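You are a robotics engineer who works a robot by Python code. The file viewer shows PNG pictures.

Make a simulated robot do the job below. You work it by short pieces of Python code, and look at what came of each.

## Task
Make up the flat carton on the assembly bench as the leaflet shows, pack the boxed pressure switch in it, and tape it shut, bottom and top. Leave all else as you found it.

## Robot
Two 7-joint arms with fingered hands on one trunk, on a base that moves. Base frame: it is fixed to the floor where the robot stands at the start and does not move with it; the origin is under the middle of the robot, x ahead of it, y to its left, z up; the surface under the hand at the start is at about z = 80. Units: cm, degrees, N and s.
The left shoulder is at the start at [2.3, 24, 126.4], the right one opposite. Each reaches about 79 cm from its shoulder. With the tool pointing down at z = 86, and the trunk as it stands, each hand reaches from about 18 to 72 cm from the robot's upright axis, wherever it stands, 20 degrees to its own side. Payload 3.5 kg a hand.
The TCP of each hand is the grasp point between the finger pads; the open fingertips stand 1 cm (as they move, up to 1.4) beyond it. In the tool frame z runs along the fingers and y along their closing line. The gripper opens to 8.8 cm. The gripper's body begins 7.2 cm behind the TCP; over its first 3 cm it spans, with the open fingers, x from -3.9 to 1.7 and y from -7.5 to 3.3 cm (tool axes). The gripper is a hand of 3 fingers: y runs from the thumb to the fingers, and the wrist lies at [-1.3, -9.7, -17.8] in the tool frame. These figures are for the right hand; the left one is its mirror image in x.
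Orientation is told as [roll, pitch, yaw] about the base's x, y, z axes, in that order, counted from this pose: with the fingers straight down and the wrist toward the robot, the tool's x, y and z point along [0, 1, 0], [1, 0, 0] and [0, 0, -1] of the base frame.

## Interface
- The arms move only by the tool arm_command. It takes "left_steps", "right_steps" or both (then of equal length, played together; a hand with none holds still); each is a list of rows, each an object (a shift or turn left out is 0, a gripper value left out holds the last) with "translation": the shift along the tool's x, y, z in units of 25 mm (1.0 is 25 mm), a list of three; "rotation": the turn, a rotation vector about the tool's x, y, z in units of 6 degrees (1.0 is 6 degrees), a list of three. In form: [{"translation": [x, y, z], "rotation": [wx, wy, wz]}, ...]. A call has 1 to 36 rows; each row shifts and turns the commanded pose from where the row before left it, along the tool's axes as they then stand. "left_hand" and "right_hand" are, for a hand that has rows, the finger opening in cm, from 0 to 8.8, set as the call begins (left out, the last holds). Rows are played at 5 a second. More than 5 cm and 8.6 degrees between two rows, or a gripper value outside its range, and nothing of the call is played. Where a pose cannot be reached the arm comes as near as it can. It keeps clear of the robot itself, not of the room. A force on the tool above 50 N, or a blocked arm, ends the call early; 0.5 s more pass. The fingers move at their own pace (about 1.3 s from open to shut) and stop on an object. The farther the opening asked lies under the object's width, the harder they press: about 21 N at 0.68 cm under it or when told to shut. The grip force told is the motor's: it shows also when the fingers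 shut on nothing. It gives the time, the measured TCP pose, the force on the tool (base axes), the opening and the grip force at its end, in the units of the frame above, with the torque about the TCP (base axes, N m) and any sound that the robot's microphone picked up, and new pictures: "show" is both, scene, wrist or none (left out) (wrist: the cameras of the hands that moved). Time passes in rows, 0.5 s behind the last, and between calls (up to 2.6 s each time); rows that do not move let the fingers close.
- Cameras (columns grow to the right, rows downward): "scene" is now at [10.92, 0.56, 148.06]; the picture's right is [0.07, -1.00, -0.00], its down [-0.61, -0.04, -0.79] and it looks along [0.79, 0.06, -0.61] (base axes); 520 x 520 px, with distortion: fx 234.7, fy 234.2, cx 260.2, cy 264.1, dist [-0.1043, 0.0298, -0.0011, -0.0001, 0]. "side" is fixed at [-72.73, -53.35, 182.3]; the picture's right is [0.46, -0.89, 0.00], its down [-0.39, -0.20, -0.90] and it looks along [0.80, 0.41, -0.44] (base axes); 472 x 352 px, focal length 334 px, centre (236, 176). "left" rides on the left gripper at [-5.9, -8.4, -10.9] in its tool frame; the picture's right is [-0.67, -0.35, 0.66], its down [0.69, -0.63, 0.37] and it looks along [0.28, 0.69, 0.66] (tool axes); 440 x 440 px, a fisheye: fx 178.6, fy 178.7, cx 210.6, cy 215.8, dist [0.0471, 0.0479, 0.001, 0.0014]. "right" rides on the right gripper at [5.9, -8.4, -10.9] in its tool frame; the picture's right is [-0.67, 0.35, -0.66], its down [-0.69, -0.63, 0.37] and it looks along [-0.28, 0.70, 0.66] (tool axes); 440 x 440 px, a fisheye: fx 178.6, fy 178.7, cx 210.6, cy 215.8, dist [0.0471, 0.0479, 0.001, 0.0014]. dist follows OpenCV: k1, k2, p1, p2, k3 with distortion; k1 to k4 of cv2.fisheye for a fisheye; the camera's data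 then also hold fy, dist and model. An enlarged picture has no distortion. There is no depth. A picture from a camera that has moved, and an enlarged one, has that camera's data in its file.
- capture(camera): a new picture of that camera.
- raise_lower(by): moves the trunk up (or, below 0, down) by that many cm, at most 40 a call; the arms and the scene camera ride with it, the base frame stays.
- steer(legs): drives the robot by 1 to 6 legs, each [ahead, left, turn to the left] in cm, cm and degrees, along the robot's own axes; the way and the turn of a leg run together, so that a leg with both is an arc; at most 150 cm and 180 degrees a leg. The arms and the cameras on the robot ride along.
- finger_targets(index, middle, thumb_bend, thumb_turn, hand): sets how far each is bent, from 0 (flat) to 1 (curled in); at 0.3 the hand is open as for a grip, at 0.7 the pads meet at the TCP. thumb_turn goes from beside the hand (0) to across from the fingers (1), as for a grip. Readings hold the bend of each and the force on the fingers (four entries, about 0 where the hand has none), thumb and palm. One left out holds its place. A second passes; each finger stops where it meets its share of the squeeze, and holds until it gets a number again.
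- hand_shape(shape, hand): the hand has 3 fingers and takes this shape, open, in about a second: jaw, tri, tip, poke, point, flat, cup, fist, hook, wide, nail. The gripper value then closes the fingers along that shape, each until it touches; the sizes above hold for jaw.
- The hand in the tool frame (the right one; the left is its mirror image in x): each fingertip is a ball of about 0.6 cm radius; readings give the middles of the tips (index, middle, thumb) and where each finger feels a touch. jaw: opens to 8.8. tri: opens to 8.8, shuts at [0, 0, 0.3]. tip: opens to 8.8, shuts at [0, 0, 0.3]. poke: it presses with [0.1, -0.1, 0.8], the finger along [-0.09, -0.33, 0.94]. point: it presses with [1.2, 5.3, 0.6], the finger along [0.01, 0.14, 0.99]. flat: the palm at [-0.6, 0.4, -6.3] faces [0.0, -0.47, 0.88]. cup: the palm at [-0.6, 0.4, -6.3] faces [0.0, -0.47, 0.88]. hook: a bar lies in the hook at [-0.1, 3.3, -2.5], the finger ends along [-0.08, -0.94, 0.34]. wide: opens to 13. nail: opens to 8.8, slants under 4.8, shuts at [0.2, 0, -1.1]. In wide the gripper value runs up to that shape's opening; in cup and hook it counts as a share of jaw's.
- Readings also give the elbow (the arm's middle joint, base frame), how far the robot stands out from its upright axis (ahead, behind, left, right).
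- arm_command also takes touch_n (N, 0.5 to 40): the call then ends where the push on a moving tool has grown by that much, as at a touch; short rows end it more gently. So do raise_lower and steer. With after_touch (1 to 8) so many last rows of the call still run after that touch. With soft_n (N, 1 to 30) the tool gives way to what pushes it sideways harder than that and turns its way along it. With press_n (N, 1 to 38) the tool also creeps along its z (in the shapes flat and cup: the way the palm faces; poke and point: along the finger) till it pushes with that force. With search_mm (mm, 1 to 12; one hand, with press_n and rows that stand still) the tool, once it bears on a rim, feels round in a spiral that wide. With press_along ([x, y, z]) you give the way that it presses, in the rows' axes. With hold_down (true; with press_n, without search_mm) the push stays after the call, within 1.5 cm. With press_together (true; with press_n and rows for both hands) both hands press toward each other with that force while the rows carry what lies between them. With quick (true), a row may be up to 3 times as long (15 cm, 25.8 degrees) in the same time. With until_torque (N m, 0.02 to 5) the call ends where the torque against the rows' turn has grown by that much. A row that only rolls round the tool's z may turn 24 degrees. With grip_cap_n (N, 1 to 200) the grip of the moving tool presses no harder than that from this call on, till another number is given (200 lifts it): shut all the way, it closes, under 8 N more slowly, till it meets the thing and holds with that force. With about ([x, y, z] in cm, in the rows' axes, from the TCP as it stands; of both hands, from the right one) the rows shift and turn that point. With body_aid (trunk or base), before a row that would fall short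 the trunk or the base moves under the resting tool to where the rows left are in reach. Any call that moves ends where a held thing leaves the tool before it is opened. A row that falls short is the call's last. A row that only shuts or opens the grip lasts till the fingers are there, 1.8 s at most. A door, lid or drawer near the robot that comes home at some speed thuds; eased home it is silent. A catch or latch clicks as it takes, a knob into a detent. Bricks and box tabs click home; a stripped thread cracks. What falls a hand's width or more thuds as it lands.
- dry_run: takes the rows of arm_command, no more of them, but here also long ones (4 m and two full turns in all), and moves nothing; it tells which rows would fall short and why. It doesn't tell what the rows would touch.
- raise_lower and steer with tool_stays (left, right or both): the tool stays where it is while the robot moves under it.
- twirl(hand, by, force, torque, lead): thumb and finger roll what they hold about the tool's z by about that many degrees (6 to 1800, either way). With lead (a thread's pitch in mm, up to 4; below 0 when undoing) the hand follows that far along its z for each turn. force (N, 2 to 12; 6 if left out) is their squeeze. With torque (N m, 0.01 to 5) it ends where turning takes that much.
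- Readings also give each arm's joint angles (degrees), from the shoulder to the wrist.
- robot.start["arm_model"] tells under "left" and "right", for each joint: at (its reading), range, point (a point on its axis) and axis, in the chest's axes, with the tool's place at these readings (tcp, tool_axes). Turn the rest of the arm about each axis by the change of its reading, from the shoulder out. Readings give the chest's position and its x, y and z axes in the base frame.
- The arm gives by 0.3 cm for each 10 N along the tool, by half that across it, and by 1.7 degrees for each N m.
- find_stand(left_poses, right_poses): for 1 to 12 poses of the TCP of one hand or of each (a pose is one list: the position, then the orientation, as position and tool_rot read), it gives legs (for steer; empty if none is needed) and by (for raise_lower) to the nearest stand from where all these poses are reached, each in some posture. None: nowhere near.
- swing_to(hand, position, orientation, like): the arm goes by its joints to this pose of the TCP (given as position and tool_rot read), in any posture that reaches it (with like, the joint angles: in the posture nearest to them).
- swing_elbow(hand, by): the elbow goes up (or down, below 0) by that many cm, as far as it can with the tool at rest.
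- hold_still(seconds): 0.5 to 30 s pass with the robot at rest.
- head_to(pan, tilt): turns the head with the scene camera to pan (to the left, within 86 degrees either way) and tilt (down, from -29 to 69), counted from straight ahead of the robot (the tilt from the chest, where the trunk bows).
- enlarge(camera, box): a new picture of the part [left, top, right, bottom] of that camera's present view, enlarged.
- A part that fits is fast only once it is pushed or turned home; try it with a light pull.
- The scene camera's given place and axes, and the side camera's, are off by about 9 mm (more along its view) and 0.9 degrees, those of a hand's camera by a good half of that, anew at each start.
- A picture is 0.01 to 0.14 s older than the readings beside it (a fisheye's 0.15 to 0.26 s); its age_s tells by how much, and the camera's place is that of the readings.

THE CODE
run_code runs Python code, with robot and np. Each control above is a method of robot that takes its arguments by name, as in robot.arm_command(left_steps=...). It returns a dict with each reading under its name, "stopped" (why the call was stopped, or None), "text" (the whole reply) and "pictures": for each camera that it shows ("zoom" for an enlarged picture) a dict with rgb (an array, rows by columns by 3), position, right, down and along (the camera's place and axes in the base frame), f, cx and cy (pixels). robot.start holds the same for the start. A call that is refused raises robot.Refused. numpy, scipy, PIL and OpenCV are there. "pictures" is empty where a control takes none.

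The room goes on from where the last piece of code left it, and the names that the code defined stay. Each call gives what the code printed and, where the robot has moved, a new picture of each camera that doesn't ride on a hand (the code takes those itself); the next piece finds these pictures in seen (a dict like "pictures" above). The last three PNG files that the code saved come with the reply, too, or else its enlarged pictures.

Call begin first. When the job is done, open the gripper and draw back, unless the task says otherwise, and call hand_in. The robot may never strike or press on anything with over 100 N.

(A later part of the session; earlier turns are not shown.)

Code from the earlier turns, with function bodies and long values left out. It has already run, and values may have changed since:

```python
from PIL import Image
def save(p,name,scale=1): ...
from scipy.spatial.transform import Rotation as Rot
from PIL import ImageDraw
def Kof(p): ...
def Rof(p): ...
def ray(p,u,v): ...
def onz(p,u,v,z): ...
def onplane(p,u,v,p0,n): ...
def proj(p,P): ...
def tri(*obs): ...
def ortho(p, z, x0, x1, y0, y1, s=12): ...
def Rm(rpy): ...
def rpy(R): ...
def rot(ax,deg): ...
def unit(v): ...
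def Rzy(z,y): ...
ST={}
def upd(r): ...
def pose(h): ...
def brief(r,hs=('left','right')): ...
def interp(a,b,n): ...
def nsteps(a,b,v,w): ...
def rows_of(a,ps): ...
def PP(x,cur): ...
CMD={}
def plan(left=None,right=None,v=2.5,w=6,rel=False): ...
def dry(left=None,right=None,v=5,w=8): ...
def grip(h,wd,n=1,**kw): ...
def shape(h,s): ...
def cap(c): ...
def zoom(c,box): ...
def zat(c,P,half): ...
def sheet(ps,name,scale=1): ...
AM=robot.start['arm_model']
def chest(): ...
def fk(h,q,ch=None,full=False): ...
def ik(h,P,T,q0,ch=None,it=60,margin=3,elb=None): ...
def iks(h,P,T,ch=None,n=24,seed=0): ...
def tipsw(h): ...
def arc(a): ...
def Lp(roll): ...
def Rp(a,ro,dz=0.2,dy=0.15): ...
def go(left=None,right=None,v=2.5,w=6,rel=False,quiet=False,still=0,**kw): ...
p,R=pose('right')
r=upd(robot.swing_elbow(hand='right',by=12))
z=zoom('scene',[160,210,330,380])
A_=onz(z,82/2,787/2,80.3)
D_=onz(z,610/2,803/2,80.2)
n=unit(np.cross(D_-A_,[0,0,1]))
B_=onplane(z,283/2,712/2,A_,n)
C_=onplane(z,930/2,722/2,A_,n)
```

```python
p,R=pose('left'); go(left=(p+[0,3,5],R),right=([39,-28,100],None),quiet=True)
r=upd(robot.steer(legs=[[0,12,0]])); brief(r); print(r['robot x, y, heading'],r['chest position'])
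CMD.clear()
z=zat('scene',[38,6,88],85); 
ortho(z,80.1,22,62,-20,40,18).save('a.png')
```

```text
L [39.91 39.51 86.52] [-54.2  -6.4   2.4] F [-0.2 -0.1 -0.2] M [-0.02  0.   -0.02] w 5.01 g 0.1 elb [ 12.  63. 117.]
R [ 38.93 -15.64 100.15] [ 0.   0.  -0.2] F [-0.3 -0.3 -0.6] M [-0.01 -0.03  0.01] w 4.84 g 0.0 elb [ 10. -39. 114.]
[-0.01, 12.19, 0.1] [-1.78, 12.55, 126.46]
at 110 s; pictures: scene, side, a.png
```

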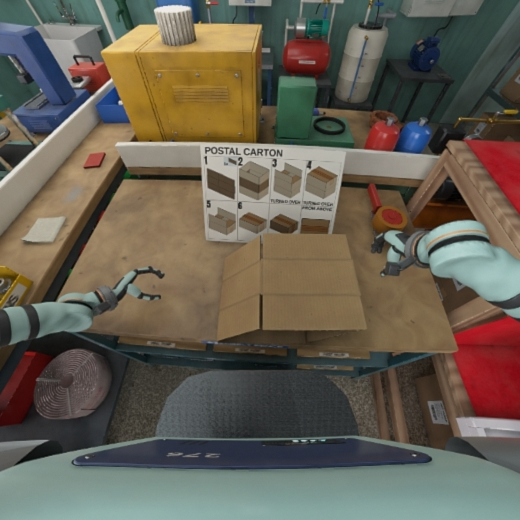

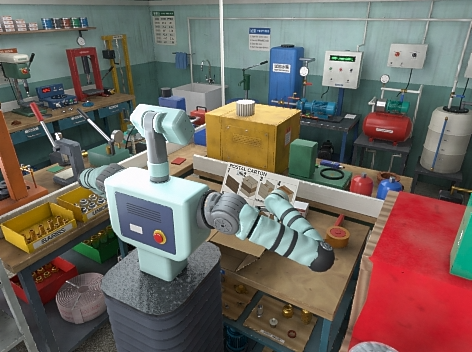

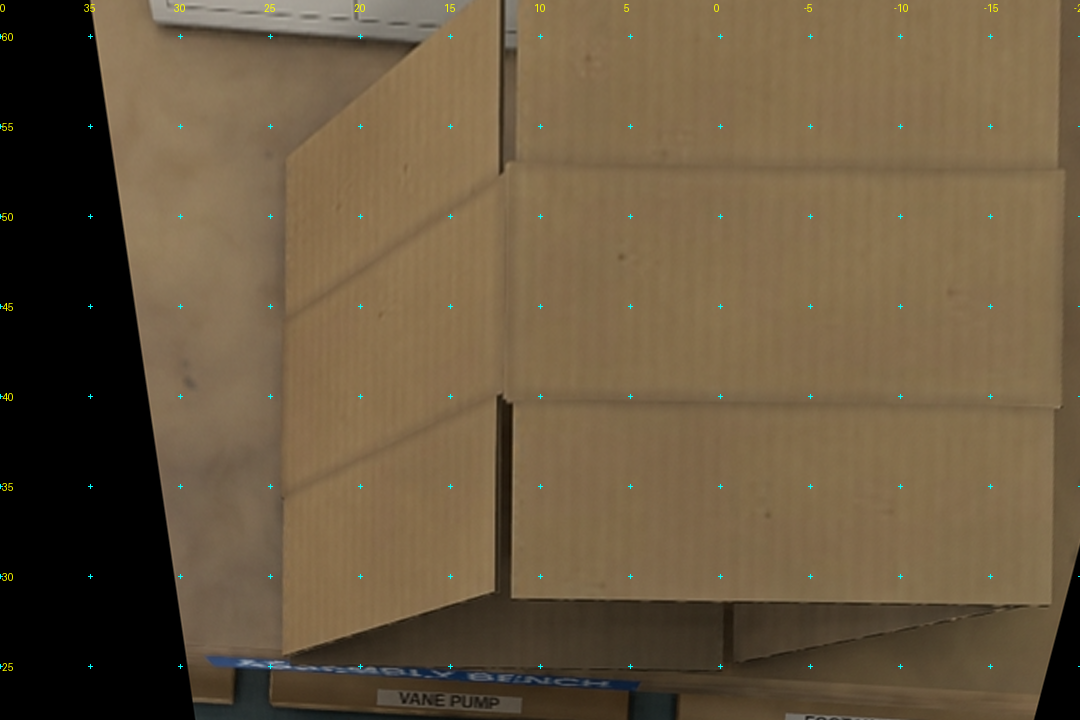

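```python
pl,Rl=Lp(-53); p47,R47=Rp(47,-28,dz=0.15,dy=0)
dry(right=[(p47-3*R47[:,0],R47),Rp(70,-35),Rp(95,-38),Rp(125,-40)])
go(left=[(pl+[0,3,1.5],Rl),(pl+[0,0.15,0.1],Rl)],right=[(p47-4*R47[:,0],R47),(p47-1*R47[:,0],R47)],v=1.5)
for a,rr,dz in ((48,-28,0.1),(58,-32,-0.1),(70,-35,-0.2),(82,-37,-0.25),(95,-38,-0.2)):
    r=go(right=Rp(a,rr,dz=dz,dy=0),v=0.6,w=2.5,rel=True,still=2); print(a,r['left_force'],r['left_finger forces'],r['right_finger forces'])
    if r['bad']: break
sheet([cap('left'),cap('right')],'a.png',1.2)
```

```text
every row is in reach
right fingertips at the last pose, as now bent (base frame): [[42.8, 9.2, 93.8], [42.7, 8.1, 94.7], [36.6, 9.4, 93.9]]
L [39.93 24.33 81.64] [-52.7  -6.3   2.2] F [-0.2  0.4  0.9] M [-0.03  0.01  0.01] w 5.01 g 0.1 elb [  7.  54. 103.]
R [ 38.83 -13.33  93.23] [-27.7  -1.8  -5.6] F [-0.2 -0.5  1.3] M [ 0.   -0.01  0.01] w 4.86 g 0.0 elb [ 15. -30. 106.]
  > left_touch: [-, -, [-0.01, -3.55, 0.85]]
  > right_touch: [-, -, [0.44, -3.28, -0.2]]
R [ 39.01 -12.58  93.17] [-27.8  -2.1  -5.7] F [  0.7 -10.4  10.4] M [0.07 0.01 0.04] w 5.13 g 0.1 elb [ 16. -30. 106.]
  > left_touch: [-, -, [-0.14, -3.49, 0.93]]
  > right_touch: [[0.77, 3.37, -0.48], -, [-0.01, -3.4, -0.42]]
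48 [0.3, 5.0, 2.4] [0.0, 0.0, 0.0, 0.0, 5.6, 0.1] [6.7, 0.1, 0.0, 0.1, 7.1, 0.0]
R [39.12 -9.91 95.42] [-31.4  -2.3  -5.3] F [-0.9 -7.9 12.9] M [0.13 0.12 0.23] w 5.17 g 0.0 elb [ 16. -25. 103.]
  > left_touch: [-, -, [-0.25, -3.49, 0.92]]
  > right_touch: [[0.96, 3.39, -0.51], -, [0.46, -3.39, -0.47]]
58 [1.3, 5.9, 0.3] [0.1, 0.0, 0.0, 0.0, 5.4, 0.0] [3.8, 0.1, 0.0, 0.1, 10.7, 0.1]
R [39.14 -6.6  96.85] [-34.6  -2.1  -4.9] F [-0.1 -3.   5.6] M [0.05 0.22 0.09] w 4.98 g 0.0 elb [ 16. -19. 100.]
  > left_touch: [-, -, [-0.26, -3.68, 1.01]]
  > right_touch: [-, -, [0.61, -3.38, -0.73]]
70 [-0.9, 6.2, 1.5] [0.0, 0.0, 0.1, 0.0, 5.8, 0.1] [0.1, 0.0, 0.0, 0.1, 5.6, 0.1]
R [39.28 -2.99 97.56] [-36.5  -2.4  -5.2] F [0.4 0.3 0. ] M [-0.03  0.03  0.06] w 4.87 g 0.0 elb [ 15. -14.  99.]
  > left_touch: [-, -, [-0.42, -3.46, 0.99]]
  > right_touch: [-, -, [0.6, -3.43, -0.45]]
82 [0.0, 1.0, 0.8] [0.1, 0.0, 0.0, 0.0, 1.5, 0.0] [0.0, 0.0, 0.0, 0.0, 1.1, 0.1]
R [39.47  0.82 97.62] [-37.7  -2.3  -5. ] F [-0.5 -1.   0.9] M [-0.02 -0.01  0.03] w 4.92 g 0.1 elb [15. -9. 99.]
  > left_touch: [[-0.72, 3.31, 0.92], -, -]
  > right_touch: [-, -, [0.46, -3.35, 0.09]]
95 [0.5, 1.6, -0.1] [1.7, 0.1, 0.0, 0.0, 0.0, 0.0] [0.2, 0.1, 0.0, 0.0, 0.9, 0.1]
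at 123 s; pictures: scene, side, a.png
```

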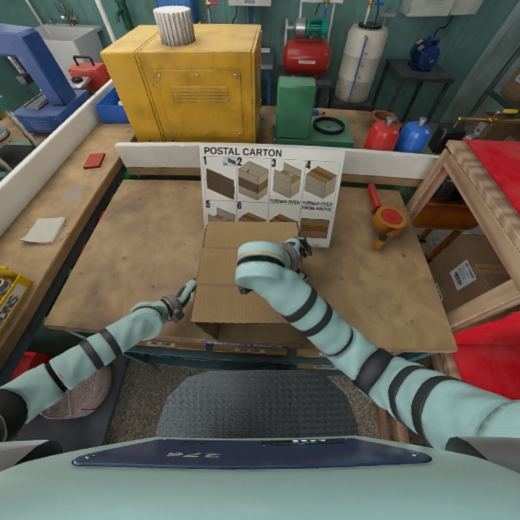

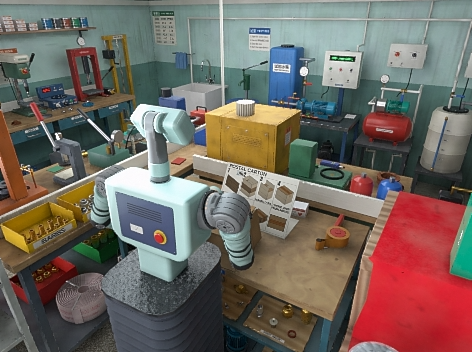

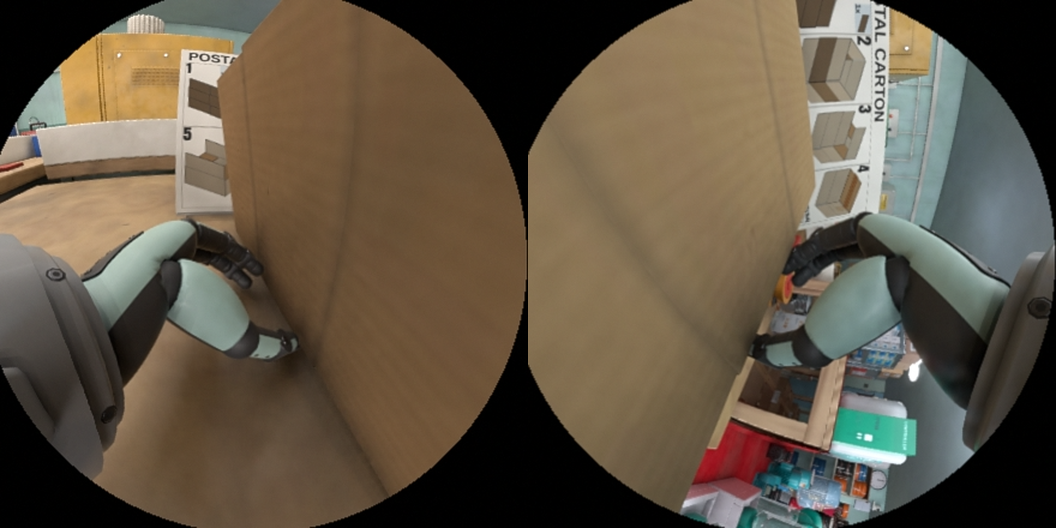

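```python
r=upd(robot.swing_elbow(hand='right',by=8)); brief(r,['right'])
r=go(right=Rp(97,-38,dz=0.3,dy=0),v=0.3,rel=True,still=2); print(r['right_finger forces'])
p,R=pose('left'); go(left=[(p+[0,8,1],R),(p+[0,16,4],R)],v=1.5,quiet=True)
for a,rr,dz in ((104,-38,0.3),(113,-39,0.3),(122,-40,0.3)):
    r=go(right=Rp(a,rr,dz=dz,dy=0),v=0.6,w=2.5,rel=True,still=2); print(a,r['right_finger forces'])
    if r['bad']: break
sheet([cap('left'),cap('right')],'a.png',1.2)
```

```text
R [39.47  0.82 97.62] [-37.7  -2.3  -5. ] F [-0.4 -1.3  0.1] M [0.03 0.   0.01] w 4.92 g 0.0 elb [15. -9. 99.]
  > left_touch: [[-0.92, 3.29, 1.0], -, -]
  > right_touch: [-, -, [0.52, -3.32, 0.04]]
R [39.44  1.26 97.06] [-37.7  -2.3  -5. ] F [-0.1 -1.5  2.1] M [ 0.03  0.03 -0.01] w 5.15 g 0.2 elb [15. -9. 99.]
  > left_touch: [[-0.81, 3.17, 0.86], -, -]
  > right_touch: [[1.06, 3.41, -0.56], -, [0.59, -3.43, -0.43]]
[0.6, 0.0, 0.1, 0.1, 1.0, 0.0]
R [39.39  3.36 96.63] [-37.7  -2.3  -5. ] F [ 0.4 -0.8  0.3] M [-0.02 -0.01  0.03] w 4.97 g 0.1 elb [16. -8. 99.]
  > right_touch: [-, -, [0.62, -3.37, -0.41]]
104 [0.1, 0.0, 0.0, 0.1, 1.0, 0.0]
R [39.62  5.84 95.87] [-38.9  -2.6  -5. ] F [-0.3 -0.5 -0.1] M [0.01 0.03 0.01] w 4.92 g 0.1 elb [ 17.  -7. 100.]
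  > right_touch: [-, -, [0.61, -3.41, -0.49]]
113 [0.1, 0.0, 0.1, 0.0, 0.7, 0.0]
R [39.68  8.32 94.66] [-39.7  -2.6  -5. ] F [ 0.3 -1.   0.2] M [ 0.   -0.02 -0.01] w 5.11 g 0.1 elb [ 18.  -5. 101.]
  > right_touch: [[1.12, 3.41, -0.54], -, [0.54, -3.38, -0.53]]
122 [0.4, 0.0, 0.0, 0.0, 0.4, 0.0]
at 133 s; pictures: scene, side, a.png
```

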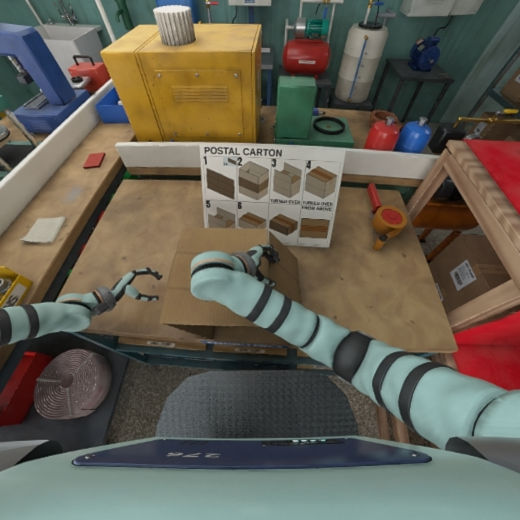

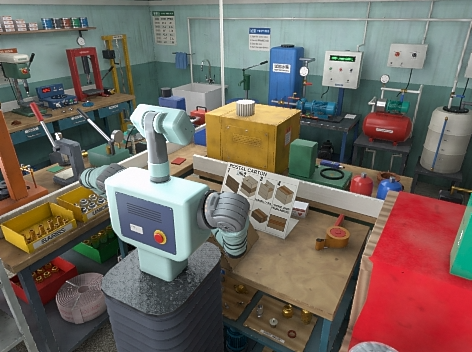

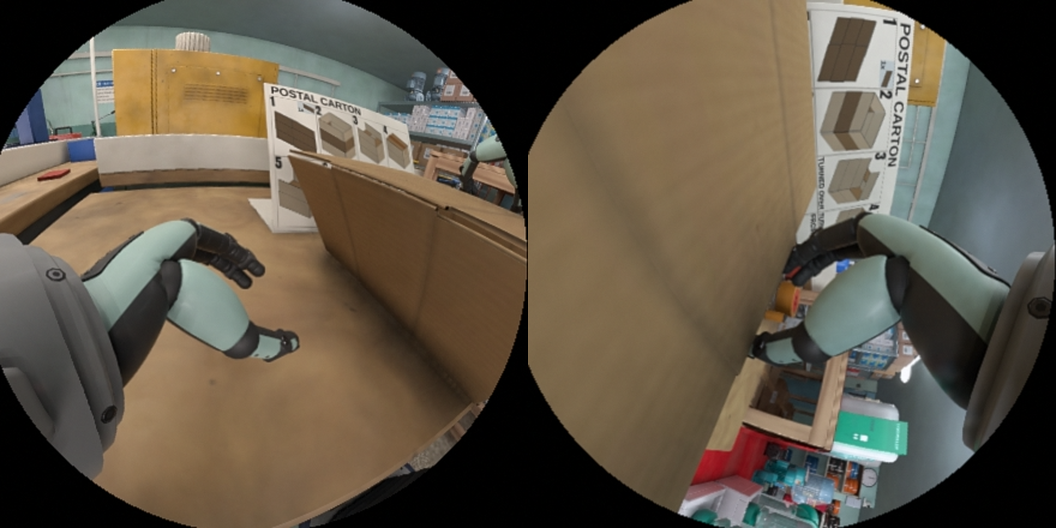

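```python
for a in (112,104,96,88,80):
    r=go(right=Rp(a,-38,dz=0.0,dy=0),v=0.6,w=2.5,rel=True,still=2,quiet=True); print(a,r['right_finger forces'])
p,R=pose('right')
go(right=[(p+[0,-3,3],R),([39,-20,102],[0,0,0])])
z=zat('scene',[38,12,88],85); save(z,'a.png',2)
```

```text
112 [0.1, 0.0, 0.0, 0.0, 0.0, 0.1]
104 [0.1, 0.0, 0.1, 0.0, 0.0, 0.0]
96 [0.0, 0.1, 0.0, 0.0, 0.0, 0.0]
88 [0.1, 0.0, 0.0, 0.0, 0.0, 0.1]
80 [0.0, 0.0, 0.1, 0.1, 0.0, 0.0]
R [ 39.15 -20.1  102.07] [ 0.3 -0.5  0.4] F [ 0.7 -0.6 -0.4] M [ 0.03  0.03 -0.01] w 5.14 g 0.1 elb [  9. -25. 100.]
at 142 s; pictures: scene, side, a.png
```

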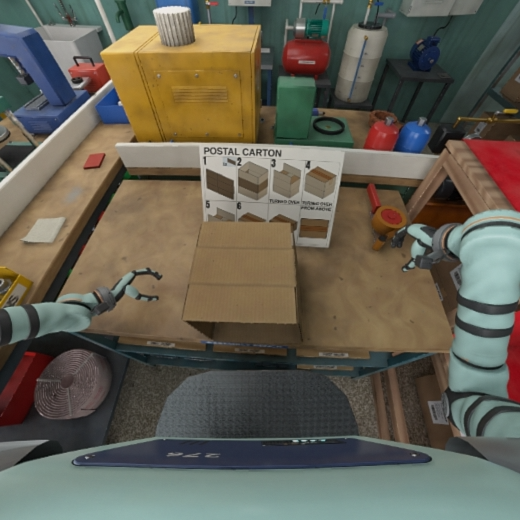

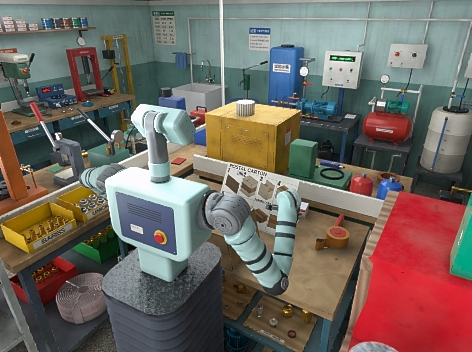

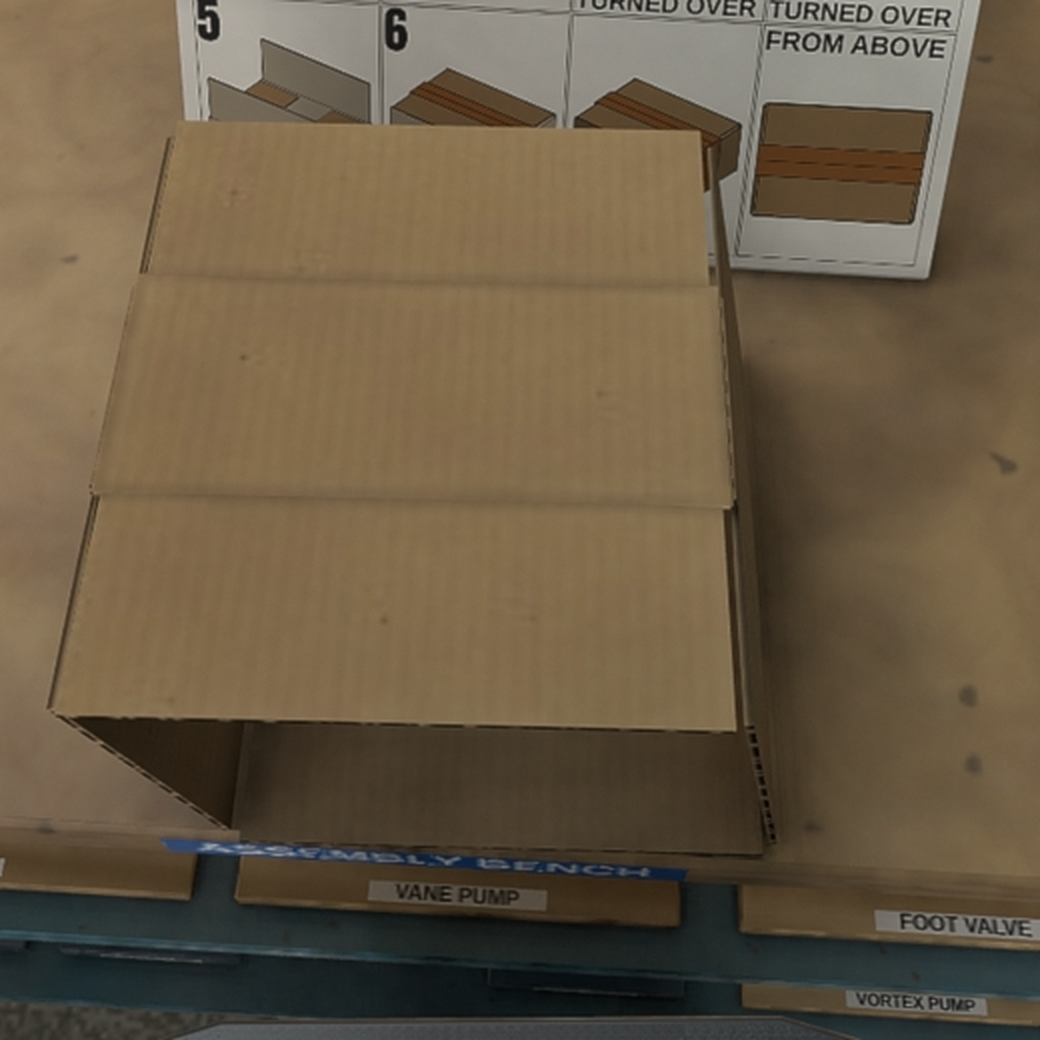

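```python
A_=onz(z,235/2,835/2,80.2); D_=onz(z,765/2,855/2,80.2); print(A_,D_)
n=unit(np.cross(D_-A_,[0,0,1])); 
B_=onplane(z,52/2,712/2,A_,n); C_=onplane(z,738/2,731/2,A_,n); print(B_,C_,np.linalg.norm(B_-A_),np.linalg.norm(C_-D_))
print(np.degrees(np.arctan2(B_[2]-A_[2],A_[1]-B_[1])),np.degrees(np.arctan2(C_[2]-D_[2],D_[1]-C_[1])))
for uv in ((135,273),(718,286),(92,492),(733,507),(178,123),(700,131)): print(onz(z,uv[0]/2,uv[1]/2,97.2))
print(ST['right_joint angles'],ST['left_joint angles'])
```

```text
[25.67 25.15 80.2 ] [24.72  0.88 80.2 ]
[25.82 28.94 96.54] [24.85  4.34 97.16] 16.77168261608319 17.307564709886886
103.04840291905333 101.52100745980283
[45.11 28.65 97.2 ]
[44.36  3.5  97.2 ]
[34.43 28.74 97.2 ]
[33.71  3.76 97.2 ]
[53.86 27.94 97.2 ]
[53.3   3.62 97.2 ]
[8.8, 25.2, 12.6, 132.1, 72.8, -127.3, 55.3] [30.0, 72.3, -80.3, 91.4, 46.5, 30.2, 60.9]
at 142 s; pictures: none, as the robot has not moved
```

```python
yw=rot('z',-1.7); cen=np.array([38.9,14.45,88.7])
RL0=yw@Rzy([0,-1,0],[0,0,-1]); RR0=yw@Rzy([0,1,0],[0,0,-1]); ey=yw@np.array([0,1,0.])
def two(c,Q,d): return dict(left=(c+Q@ey*d,Q@RL0),right=(c-Q@ey*d,Q@RR0))
I3=np.eye(3)
c2=np.array([42,14.4,98]); Q45=rot(ey,-45); Q90=rot(ey,-90); c3=np.array([41,14.4,94.2])
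seq=[two(cen+[0,0,6],I3,22),two(cen,I3,17),two(cen,I3,13.3),two(c2,I3,13.3),two(c2,Q45,13.3),two(c2,Q90,13.3),two(c3,Q90,13.3)]
print(Q90@np.array([0,0,-1]))
dry(left=[s['left'] for s in seq],right=[s['right'] for s in seq])
```

```text
[ 1.   -0.03  0.  ]
left hand would fall short: row 14, 15, 16 (row 14: joint 3, 7 at its end (1 is at the shoulder); short by 0.5 cm and 5.0 degrees; another posture of the arm reaches the last pose; with body_aid the robot looks for a place from which the rows are in reach)
left fingertips at the last pose, as now bent (base frame): [[44.4, 27.3, 94.7], [44.4, 27.4, 93.2], [38.2, 27.6, 94.2]]
right fingertips at the last pose, as now bent (base frame): [[43.9, 1.4, 94.5], [43.9, 1.3, 93.1], [37.6, 1.6, 94.0]]
at 142 s; pictures: scene, side
```

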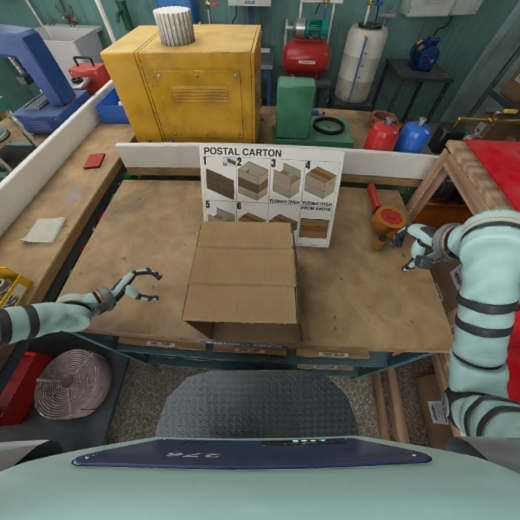

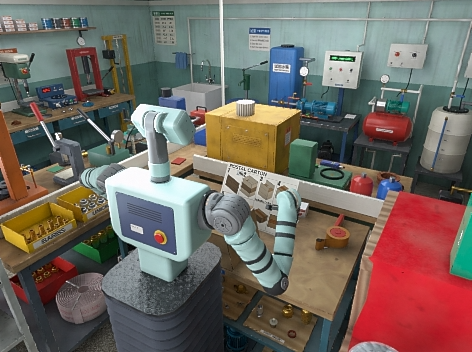

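```python
def track(h,poses,q0,ch=None,v=3,w=8):
    q,e=ik(h,poses[0][0],poses[0][1],q0,ch); out=[q]; worst=e
    for a,b in zip(poses[:-1],poses[1:]):
        for p,R in interp(a,b,nsteps(a,b,v,w)):
            q,e=ik(h,p,R,q,ch,it=20); worst=max(worst,e)
        out.append(q)
    return worst,np.array(out)
def elbow(h,q,ch=None): return fk(h,q,ch,True)[2][3]
def options(h,poses,ch=None,n=14,show=8):
    res=[]
    for e,q in iks(h,poses[0][0],poses[0][1],ch,n=n):
        if e>0.2: continue
        wv,Q=track(h,poses,q,ch); lo,hi=np.array(AM[h]['range']).T
        res.append((wv,np.min(np.minimum(Q-lo,hi-Q)),Q))
    res.sort(key=lambda x:(round(x[0],0),-x[1]))
    for wv,m,Q in res[:show]: print(round(wv,2),'margin',round(m),np.round(Q[0]),'->',np.round(Q[-1]),'elb',np.round(elbow(h,Q[0],ch)),np.round(elbow(h,Q[-1],ch)))
    return res
o=options('left',[s['left'] for s in seq])
print(track('right',[s['right'] for s in seq],ST['right_joint angles']))
```

```text
0.01 margin 28 [ 16.  55. -23.  89. 136. -88. 119.] -> [  0.  13.   3.  89. 124. -69.  16.] elb [ 11.  60. 110.] [ 4. 43. 97.]
0.0 margin 3 [  76.   71. -123.   89. -161.  -54.   59.] -> [  15.   52.  -49.   90. -161.  -38.  -46.] elb [ 23.  59. 128.] [ 11.  58. 107.]
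6.8 margin 3 [  12.   32.    5.   88. -137.  122. -126.] -> [  -6.   26.   -6.  101. -100.   46. -169.] elb [ 10.  52. 102.] [ 1. 49. 99.]
6.79 margin 3 [  12.   44.   -8.   88. -116.  104. -117.] -> [  -6.   26.   -7.  101. -100.   46. -169.] elb [ 10.  56. 105.] [ 1. 49. 99.]
6.79 margin 3 [  24.   66.  -43.   89.  -75.   73. -114.] -> [  -3.   39.  -19.  101.  -80.   30. -169.] elb [ 13.  62. 115.] [  2.  54. 102.]
6.79 margin 3 [  75.   71. -121.   90.  -11.   53. -148.] -> [  -3.   39.  -19.  101.  -80.   30. -169.] elb [ 23.  60. 127.] [  2.  54. 102.]
6.8 margin 3 [  13.   22.   16.   88. -161.  141. -140.] -> [  -6.   26.   -7.  101. -100.   46. -169.] elb [ 11.  48. 100.] [ 1. 49. 99.]
6.79 margin 3 [  75.   71. -122.   89.  -10.   53. -149.] -> [  -3.   39.  -19.  101.  -80.   30. -169.] elb [ 23.  60. 128.] [  2.  54. 102.]
(0.001582871874721985, array([[   8.19,   20.15,    9.44,   98.2 ,  119.33, -126.89,  147.31],
       [   7.93,    7.96,    9.78,   91.5 ,  103.65, -123.42,  136.25],
       [   7.98,    3.62,    7.47,   92.88,   98.22, -121.18,  136.73],
       [  15.98,   11.7 ,    3.8 ,  100.51,  110.26, -125.44,  156.55],
       [   6.45,   -9.78,   18.36,  109.43,   87.18, -109.43,   96.02],
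       [   4.8 ,  -18.77,   28.24,  100.74,  100.66,  -95.85,   32.79],
       [   3.63,  -18.98,   30.14,   94.63,  102.77,  -96.27,   25.39]]))
at 142 s; pictures: none, as the robot has not moved
```

```python
def swing(h,p,R,like=None):
    kw={} if like is None else {'like':[float(x) for x in like]}
    r=upd(robot.swing_to(hand=h,position=[float(x) for x in p],orientation=[float(x) for x in rpy(R)],**kw)); CMD.pop(h,None); brief(r,[h]); print(np.round(r[h+'_joint angles'])); return r
go(left=([42,48,108],None),quiet=True)
q,e=ik('left',[42,48,108],RL0,[16,55,-23,89,136,-88,119]); print(q,e)
swing('left',[42,48,108],RL0,q)
r=upd(robot.swing_elbow(hand='right',by=8))
dry(left=[s['left'] for s in seq],right=[s['right'] for s in seq])
```

```text
[  23.57   69.9   -15.54   77.94  161.   -112.13  127.56] 0.005345208451228127
code32:7: UserWarning: Gimbal lock detected. Setting third angle to zero since it is not possible to uniquely determine all angles.
  swing('left',[42,48,108],RL0,q)
L [ 42.01  47.95 108.  ] [-124.9   89.9  -36.7] F [0.  0.6 0. ] M [-0.01 -0.01  0.01] w 5.02 g 0.0 elb [ 12.  64. 119.]
[  24.   72.  -18.   79.  163. -110.  125.]
every row is in reach
left fingertips at the last pose, as now bent (base frame): [[44.4, 27.3, 94.7], [44.5, 27.4, 93.2], [38.2, 27.6, 94.2]]
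right fingertips at the last pose, as now bent (base frame): [[43.7, 1.4, 94.8], [43.7, 1.3, 93.4], [37.4, 1.5, 94.3]]
at 148 s; pictures: scene, side
```

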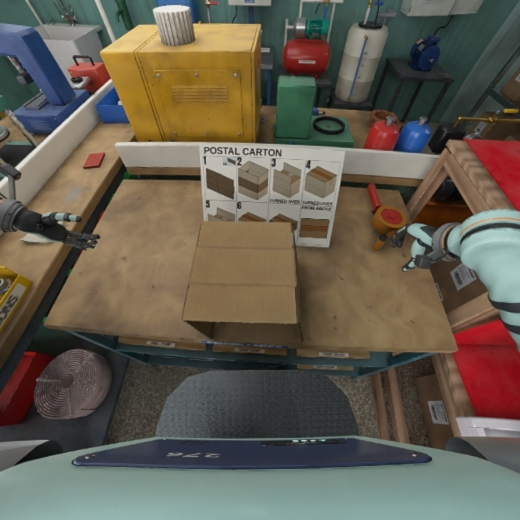

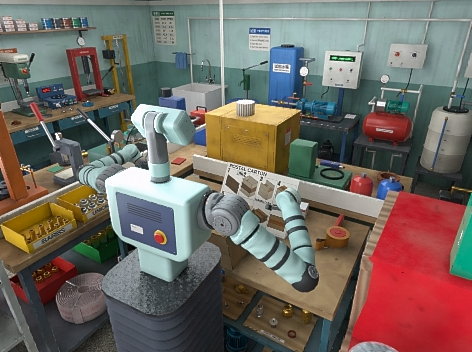

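```python
import warnings; warnings.filterwarnings('ignore')
go(left=[s['left'] for s in seq[:2]],right=[s['right'] for s in seq[:2]],left_hand=7,right_hand=7,still=2)
sheet([cap('left'),cap('right'),cap('scene')],'a.png',1.1)
r=go(**two(cen,I3,12.6),v=0.25,touch_n=4,rel=True); print(r['left_finger forces'],r['right_finger forces'])
sheet([cap('left'),cap('right'),cap('scene')],'b.png',1.1)
```

```text
L [39.56 31.46 88.67] [-156.2   89.9  -67.5] F [-0.4  0.  -0.1] M [ 0.01 -0.03 -0.03] w 7.16 g 0.0 elb [ 11.  56. 105.]
R [38.42 -2.52 88.98] [166.   89.8  74.2] F [ 0.1 -0.4 -0.2] M [ 0.01  0.03 -0.02] w 7.11 g 0.1 elb [  8. -26. 101.]
STOPPED: stopped in row 18 (right hand): the force on the tool changed by as much as was asked; the commanded pose now lies on the row's line, as far along as the tool got
L [39.25 27.79 88.74] [-132.    89.9  -43.3] F [-0.2  1.1 -0.9] M [0.01 0.   0.  ] w 7.05 g 0.1 elb [ 12.  55. 105.]
R [38.44  1.04 88.71] [ 27.5  90.  -64.4] F [-1.  -2.6 -0.5] M [-0.05 -0.01  0.02] w 7.12 g 0.0 elb [  9. -25. 100.]
  > left_touch: [-, [0.88, 4.24, 1.0], -]
  > right_touch: [-, [-0.75, 4.25, 0.98], -]
[0.0, 0.7, 0.1, 0.1, 0.0, 0.0] [0.0, 1.1, 0.1, 0.0, 0.0, 0.0]
at 158 s; pictures: scene, side, a.png, b.png
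```

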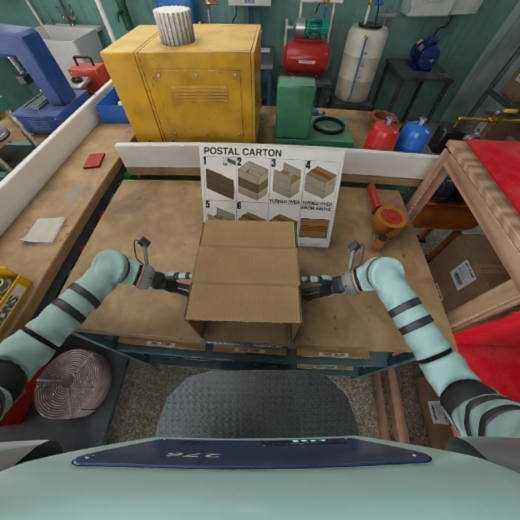

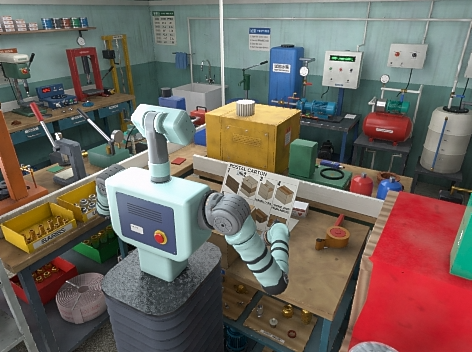

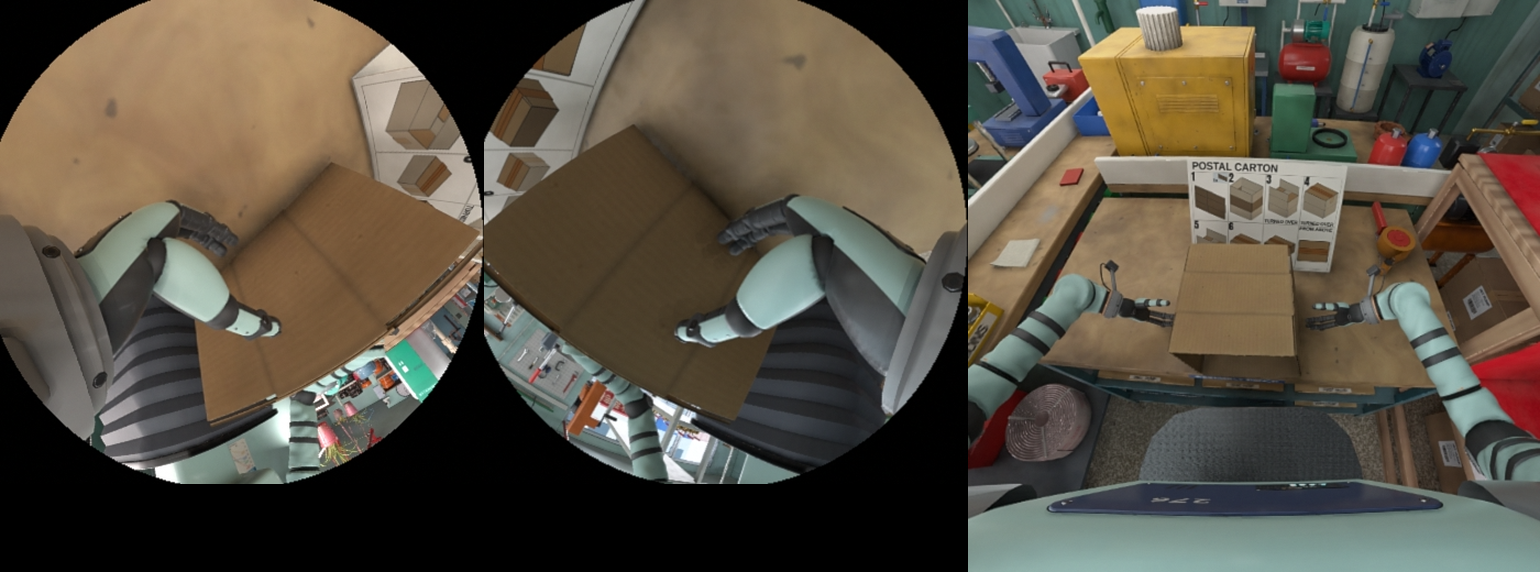

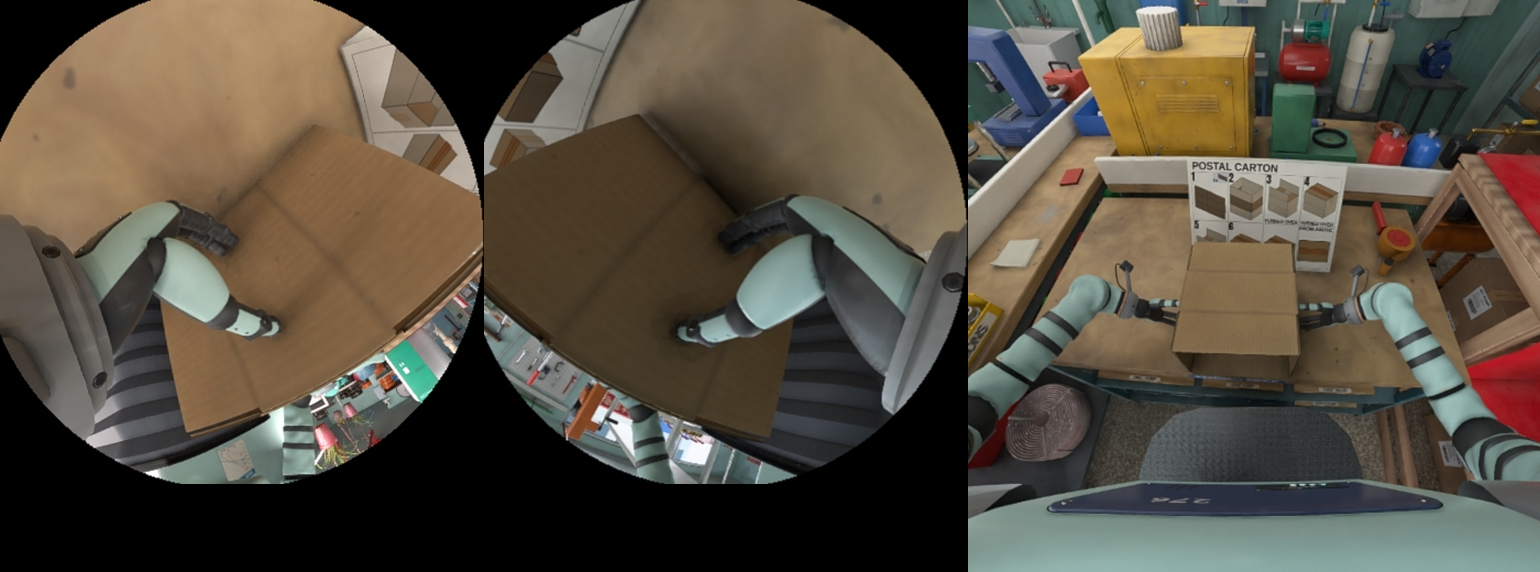

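```python
def ff(r): print('   ff',r['left_finger forces'],r['right_finger forces'])
cen=np.array([38.85,14.42,88.7])
r=go(**two(cen,I3,13.05),v=0.2,rel=True,still=3); ff(r)
r=go(**two(cen+[1,0,4],I3,13.05),v=0.8,rel=True,still=2); ff(r)
```

```text
L [39.55 27.85 88.74] [-6.3 89.5 81.8] F [0.6 6.8 0.8] M [ 0.31 -0.05 -0.05] w 7.04 g 0.1 elb [ 12.  55. 104.]
R [38.52  1.18 88.71] [ -0.2  89.5 -91.8] F [-1.2 -7.3 -0.2] M [-0.3  -0.02  0.05] w 7.09 g 0.0 elb [  9. -25. 100.]
  > left_touch: [-, [0.7, 4.1, 0.95], -]
  > right_touch: [-, [-0.79, 4.21, 0.94], -]
   ff [0.1, 6.6, 0.1, 0.0, 0.2, 0.0] [0.2, 7.1, 0.0, 0.1, 0.1, 0.1]
L [40.38 27.72 92.61] [ 18.8  90.  107. ] F [ 0.6  6.6 -0.1] M [-0.04  0.04  0.02] w 6.7 g 2.1 elb [ 13.  56. 106.]
R [39.42  1.21 92.8 ] [ -79.    90.  -170.9] F [-0.3 -5.8 -0.3] M [ 0.08 -0.01 -0.03] w 6.85 g 0.1 elb [ 11. -26. 101.]
  > left_touch: [[-0.81, 4.04, 0.94], [0.96, 4.06, 1.01], [-0.31, -3.97, 0.95]]
  > right_touch: [-, [-0.61, 3.93, 0.92], [0.27, -4.32, 0.9]]
   ff [0.4, 2.4, 0.1, 0.1, 3.6, 0.0] [0.0, 2.4, 0.0, 0.0, 3.8, 0.0]
at 162 s; pictures: scene, side
```

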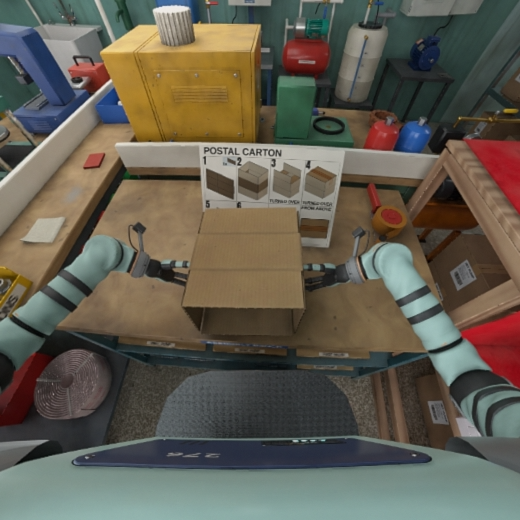

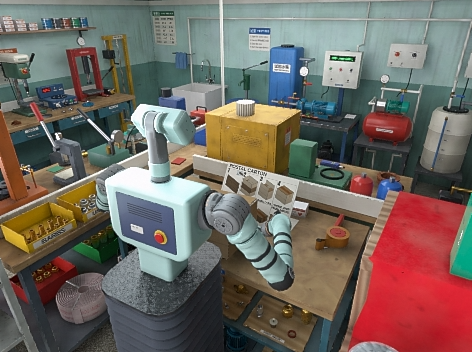

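```python
d=12.9
r=go(**two(c2,I3,d),v=0.8,rel=True,still=1); ff(r)
for a in (30,60,90):
    if r['bad']: break
    r=go(**two(c2,rot(ey,-a),d),v=0.8,w=2.5,rel=True,still=1); ff(r)
```

```text
L [42.57 27.68 97.99] [ 2.4 89.7 90.4] F [ 0.3 10.9 -1.2] M [ 0.21  0.02 -0.05] w 7.03 g 0.2 elb [ 15.  57. 109.]
R [41.82  1.22 97.99] [ -5.5  89.9 -97.3] F [ -0.1 -10.4   0. ] M [-0.1   0.    0.04] w 6.78 g 0.8 elb [ 14. -28. 103.]
  > left_touch: [-, [0.84, 4.21, 0.88], [-0.18, -4.48, 0.87]]
  > right_touch: [[0.65, 4.35, 0.94], [-0.85, 3.92, 1.01], [0.29, -4.4, 0.89]]
   ff [0.0, 7.6, 0.0, 0.1, 2.8, 0.0] [0.5, 6.2, 0.0, 0.0, 3.7, 0.1]
L [42.58 27.67 98.  ] [-89.1  60.3  -0.8] F [ 0.3  9.7 -0.5] M [ 0.12 -0.02  0.01] w 6.97 g 1.0 elb [ 10.  56. 105.]
R [41.76  1.23 97.91] [89.9 60.3 -1.8] F [-0.6 -9.8 -0.4] M [-0.04  0.03  0.01] w 6.87 g 0.5 elb [  8. -24. 100.]
  > left_touch: [-, [0.79, 4.29, 0.88], [-0.24, -4.39, 0.95]]
  > right_touch: [-, [-0.82, 3.97, 0.88], [0.38, -4.5, 0.92]]
   ff [0.0, 6.2, 0.0, 0.0, 3.2, 0.0] [0.1, 5.2, 0.0, 0.0, 4.4, 0.0]
L [42.69 27.76 97.86] [-89.7  30.3  -1.2] F [ 0.7  9.8 -1.2] M [0.14 0.   0.16] w 6.98 g 1.0 elb [  6.  51. 100.]
R [41.77  1.27 97.92] [89.8 30.3 -2.2] F [-1.  -9.2  0.2] M [-0.1   0.01 -0.02] w 6.98 g 0.7 elb [  4. -19.  97.]
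  > left_touch: [-, [0.86, 4.27, 0.94], [-0.19, -4.36, 0.9]]
  > right_touch: [-, [-0.82, 4.0, 1.02], [0.26, -4.67, 0.87]]
   ff [0.1, 7.1, 0.0, 0.0, 2.2, 0.1] [0.0, 5.8, 0.1, 0.1, 3.6, 0.0]
L [42.65 27.71 97.91] [-89.7   0.3  -1. ] F [ 2.1  9.6 -0.5] M [ 0.03 -0.01  0.22] w 7.02 g 0.9 elb [ 4. 44. 97.]
R [41.75  1.23 97.94] [90.  -0.1 -1.9] F [-0.6 -9.3 -0.8] M [-0.04  0.02 -0.11] w 6.98 g 0.2 elb [  3. -19.  97.]
  > left_touch: [-, [0.63, 4.19, 0.9], [-0.23, -4.52, 0.9]]
  > right_touch: [-, [-0.81, 3.96, 1.01], [0.24, -4.52, 0.92]]
   ff [0.0, 7.2, 0.1, 0.0, 1.7, 0.1] [0.1, 6.5, 0.0, 0.1, 2.7, 0.0]
at 173 s; pictures: scene, side
```

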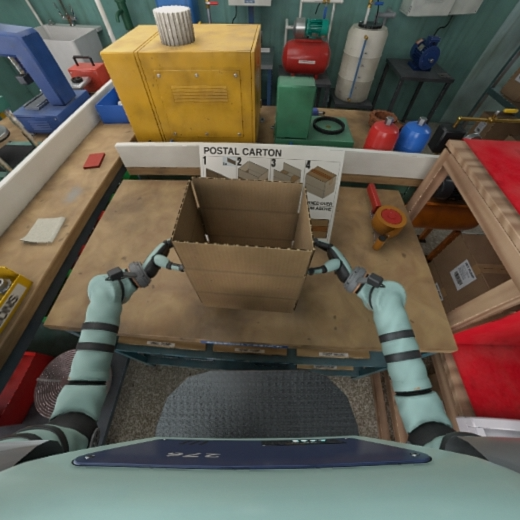

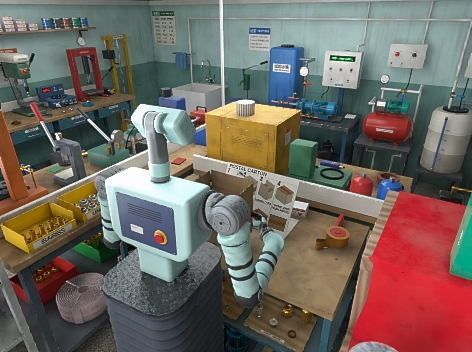

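```python
r=go(**two(np.array([41,14.4,95.5]),Q90,d),v=0.8,rel=True,quiet=True)
r=go(**two(np.array([41,14.4,92.8]),Q90,d),v=0.15,rel=True,touch_n=2.5); ff(r)
zc=(pose('left')[0][2]+pose('right')[0][2])/2; print(zc)
r=go(**two(np.array([41,14.4,zc]),Q90,14.2),v=0.2,rel=True); ff(r)
r=go(**two(np.array([41,14.4,zc+1]),Q90,21),v=1.5,rel=True); 
z=zat('scene',[41,14,98],85); save(z,'a.png',2)
```

```text
STOPPED: stopped in row 18 (left hand): the force on the tool changed by as much as was asked; the commanded pose now lies on the row's line, as far along as the tool got
L [41.68 27.88 93.04] [-89.9   0.3  -0.7] F [-0.1  2.2  0. ] M [0.03 0.02 0.1 ] w 6.95 g 0.6 elb [ 4. 43. 97.]
R [40.73  1.33 93.13] [90.  -0.1 -1.9] F [ 0.  -2.3 -0.1] M [-0.05  0.06 -0.07] w 7.05 g 0.4 elb [  2. -18.  97.]
  > left_touch: [-, [0.74, 4.23, 1.0], -]
  > right_touch: [-, [-0.67, 4.04, 0.99], -]
   ff [0.0, 1.8, 0.0, 0.0, 0.0, 0.0] [0.0, 1.6, 0.1, 0.1, 0.1, 0.0]
93.08500000000001
L [41.46 28.46 93.05] [-89.8  -0.1  -1.9] F [ 0.9  0.1 -0.6] M [0.04 0.   0.01] w 7.03 g 0.1 elb [ 4. 43. 97.]
R [40.6   0.16 92.98] [90.   0.  -1.8] F [0.  0.2 0.6] M [-0.02  0.04 -0.01] w 7.19 g 0.1 elb [  2. -19.  97.]
   ff [0.0, 0.0, 0.1, 0.0, 0.1, 0.0] [0.0, 0.0, 0.1, 0.0, 0.0, 0.1]
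L [41.64 35.41 94.05] [-89.7  -0.1  -1.9] F [-0.3 -0.7  0. ] M [ 0.02 -0.02  0.  ] w 7.03 g 0.0 elb [ 5. 47. 98.]
R [40.29 -6.6  93.91] [90.   0.  -1.8] F [1.1 0.  0.1] M [-0.02 -0.03  0.  ] w 7.19 g 0.1 elb [  2. -22.  98.]
at 181 s; pictures: scene, side, a.png
```

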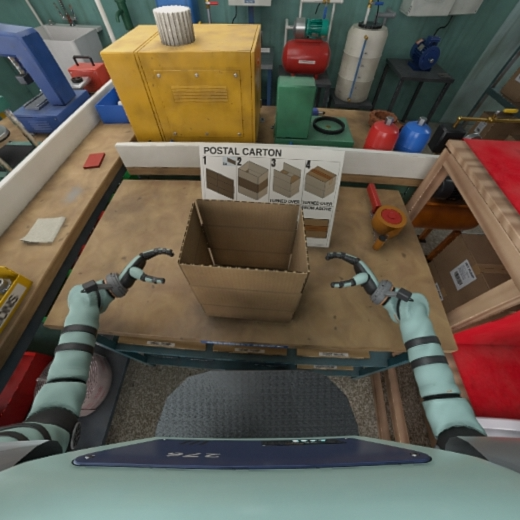

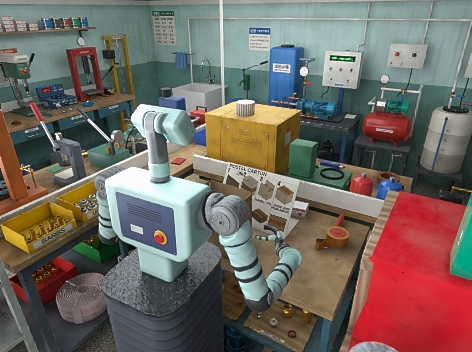

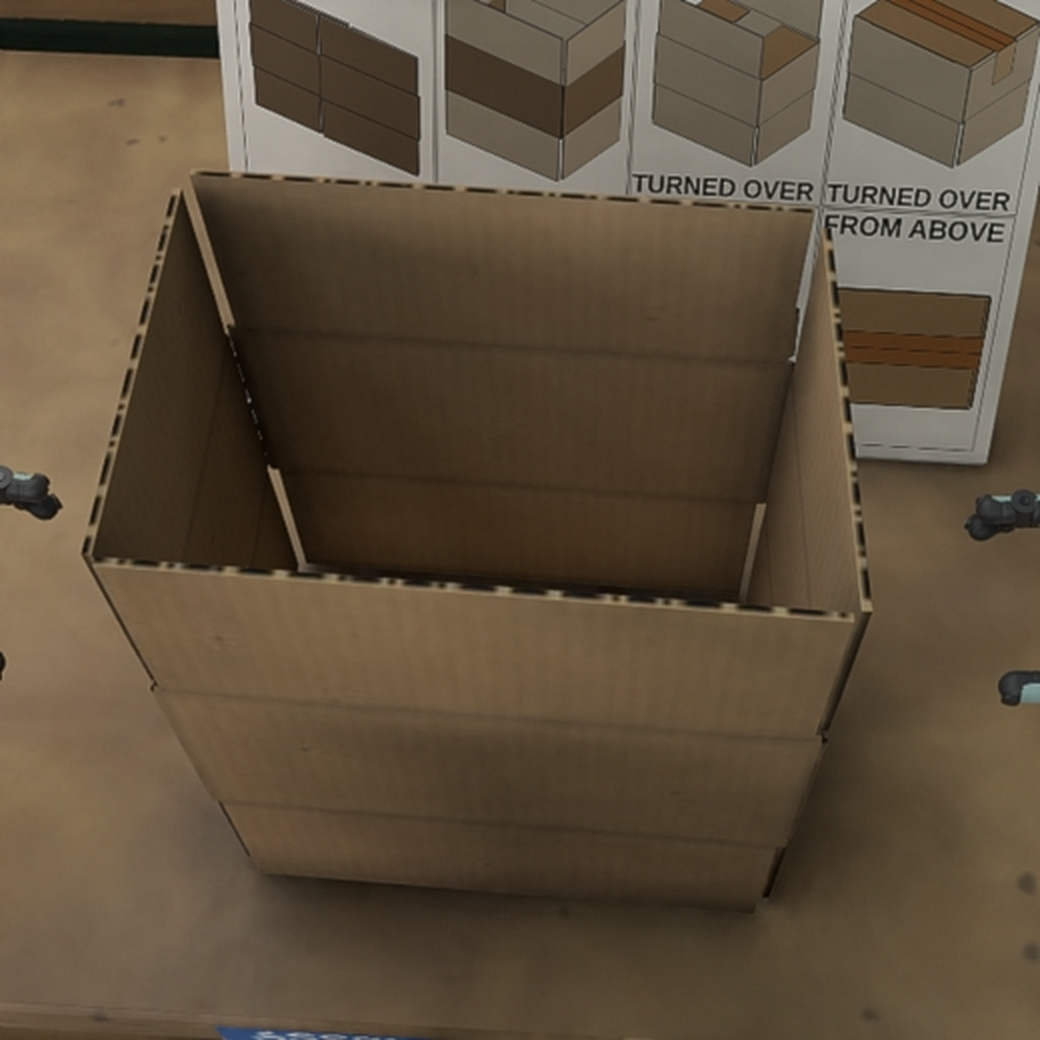

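```python
P=[onz(z,u/2,v/2,107.6) for u,v in ((192,173),(812,211),(853,616),(93,559))]
for p_ in P: print(p_)
Q=[onz(z,u/2,v/2,107.25) for u,v in ((178,191),(87,553),(828,229),(867,611))]
for p_ in Q: print(p_)
ang=lambda a,b: np.degrees(np.arctan2(b[1]-a[1],b[0]-a[0]))
print('long',ang(P[1],P[0])-90,ang(P[2],P[3])-90,'short',ang(Q[1],Q[0]),ang(Q[3],Q[2]))
print('bottom',onz(z,262/2,872/2,79.95),onz(z,753/2,910/2,79.95))
def mark(p,Ps,col=(255,0,0),r=3,im=None,scale=1):
    if im is None:
        im=Image.fromarray(np.asarray(p['rgb']).astype('uint8'))
        if scale!=1: im=im.resize((int(im.width*scale),int(im.height*scale)),Image.LANCZOS)
    d=ImageDraw.Draw(im)
    for u,v in (proj(p,Ps)+0.5)*scale-0.5: d.ellipse([u-r,v-r,u+r,v+r],outline=col)
    return im
CAL=[]
def calshot(h):
    T=tipsw(h); zz=zat('scene',T.mean(0),30); CAL.append((zz,T)); print(len(CAL)-1,np.round(proj(zz,T)).tolist()); return mark(zz,T,r=2)
sheet([calshot('left'),calshot('right')],'a.png')
```

```text
[ 51.17  26.99 107.6 ]
[ 49.     2.96 107.6 ]
[ 31.02   3.37 107.6 ]
[ 33.2   27.52 107.6 ]
[ 50.55  27.53 107.25]
[ 33.66  27.9  107.25]
[ 48.4    2.36 107.25]
[ 31.41   2.83 107.25]
long -5.148775367494892 -5.159637776305772 short -1.2651115797486314 -1.5843621291681163
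bottom [32.96 27.33 79.95] [31.    3.55 79.95]
0 [[283.0, 184.0], [296.0, 206.0], [219.0, 416.0]]
1 [[259.0, 181.0], [245.0, 208.0], [291.0, 420.0]]
at 181 s; pictures: a.png
```

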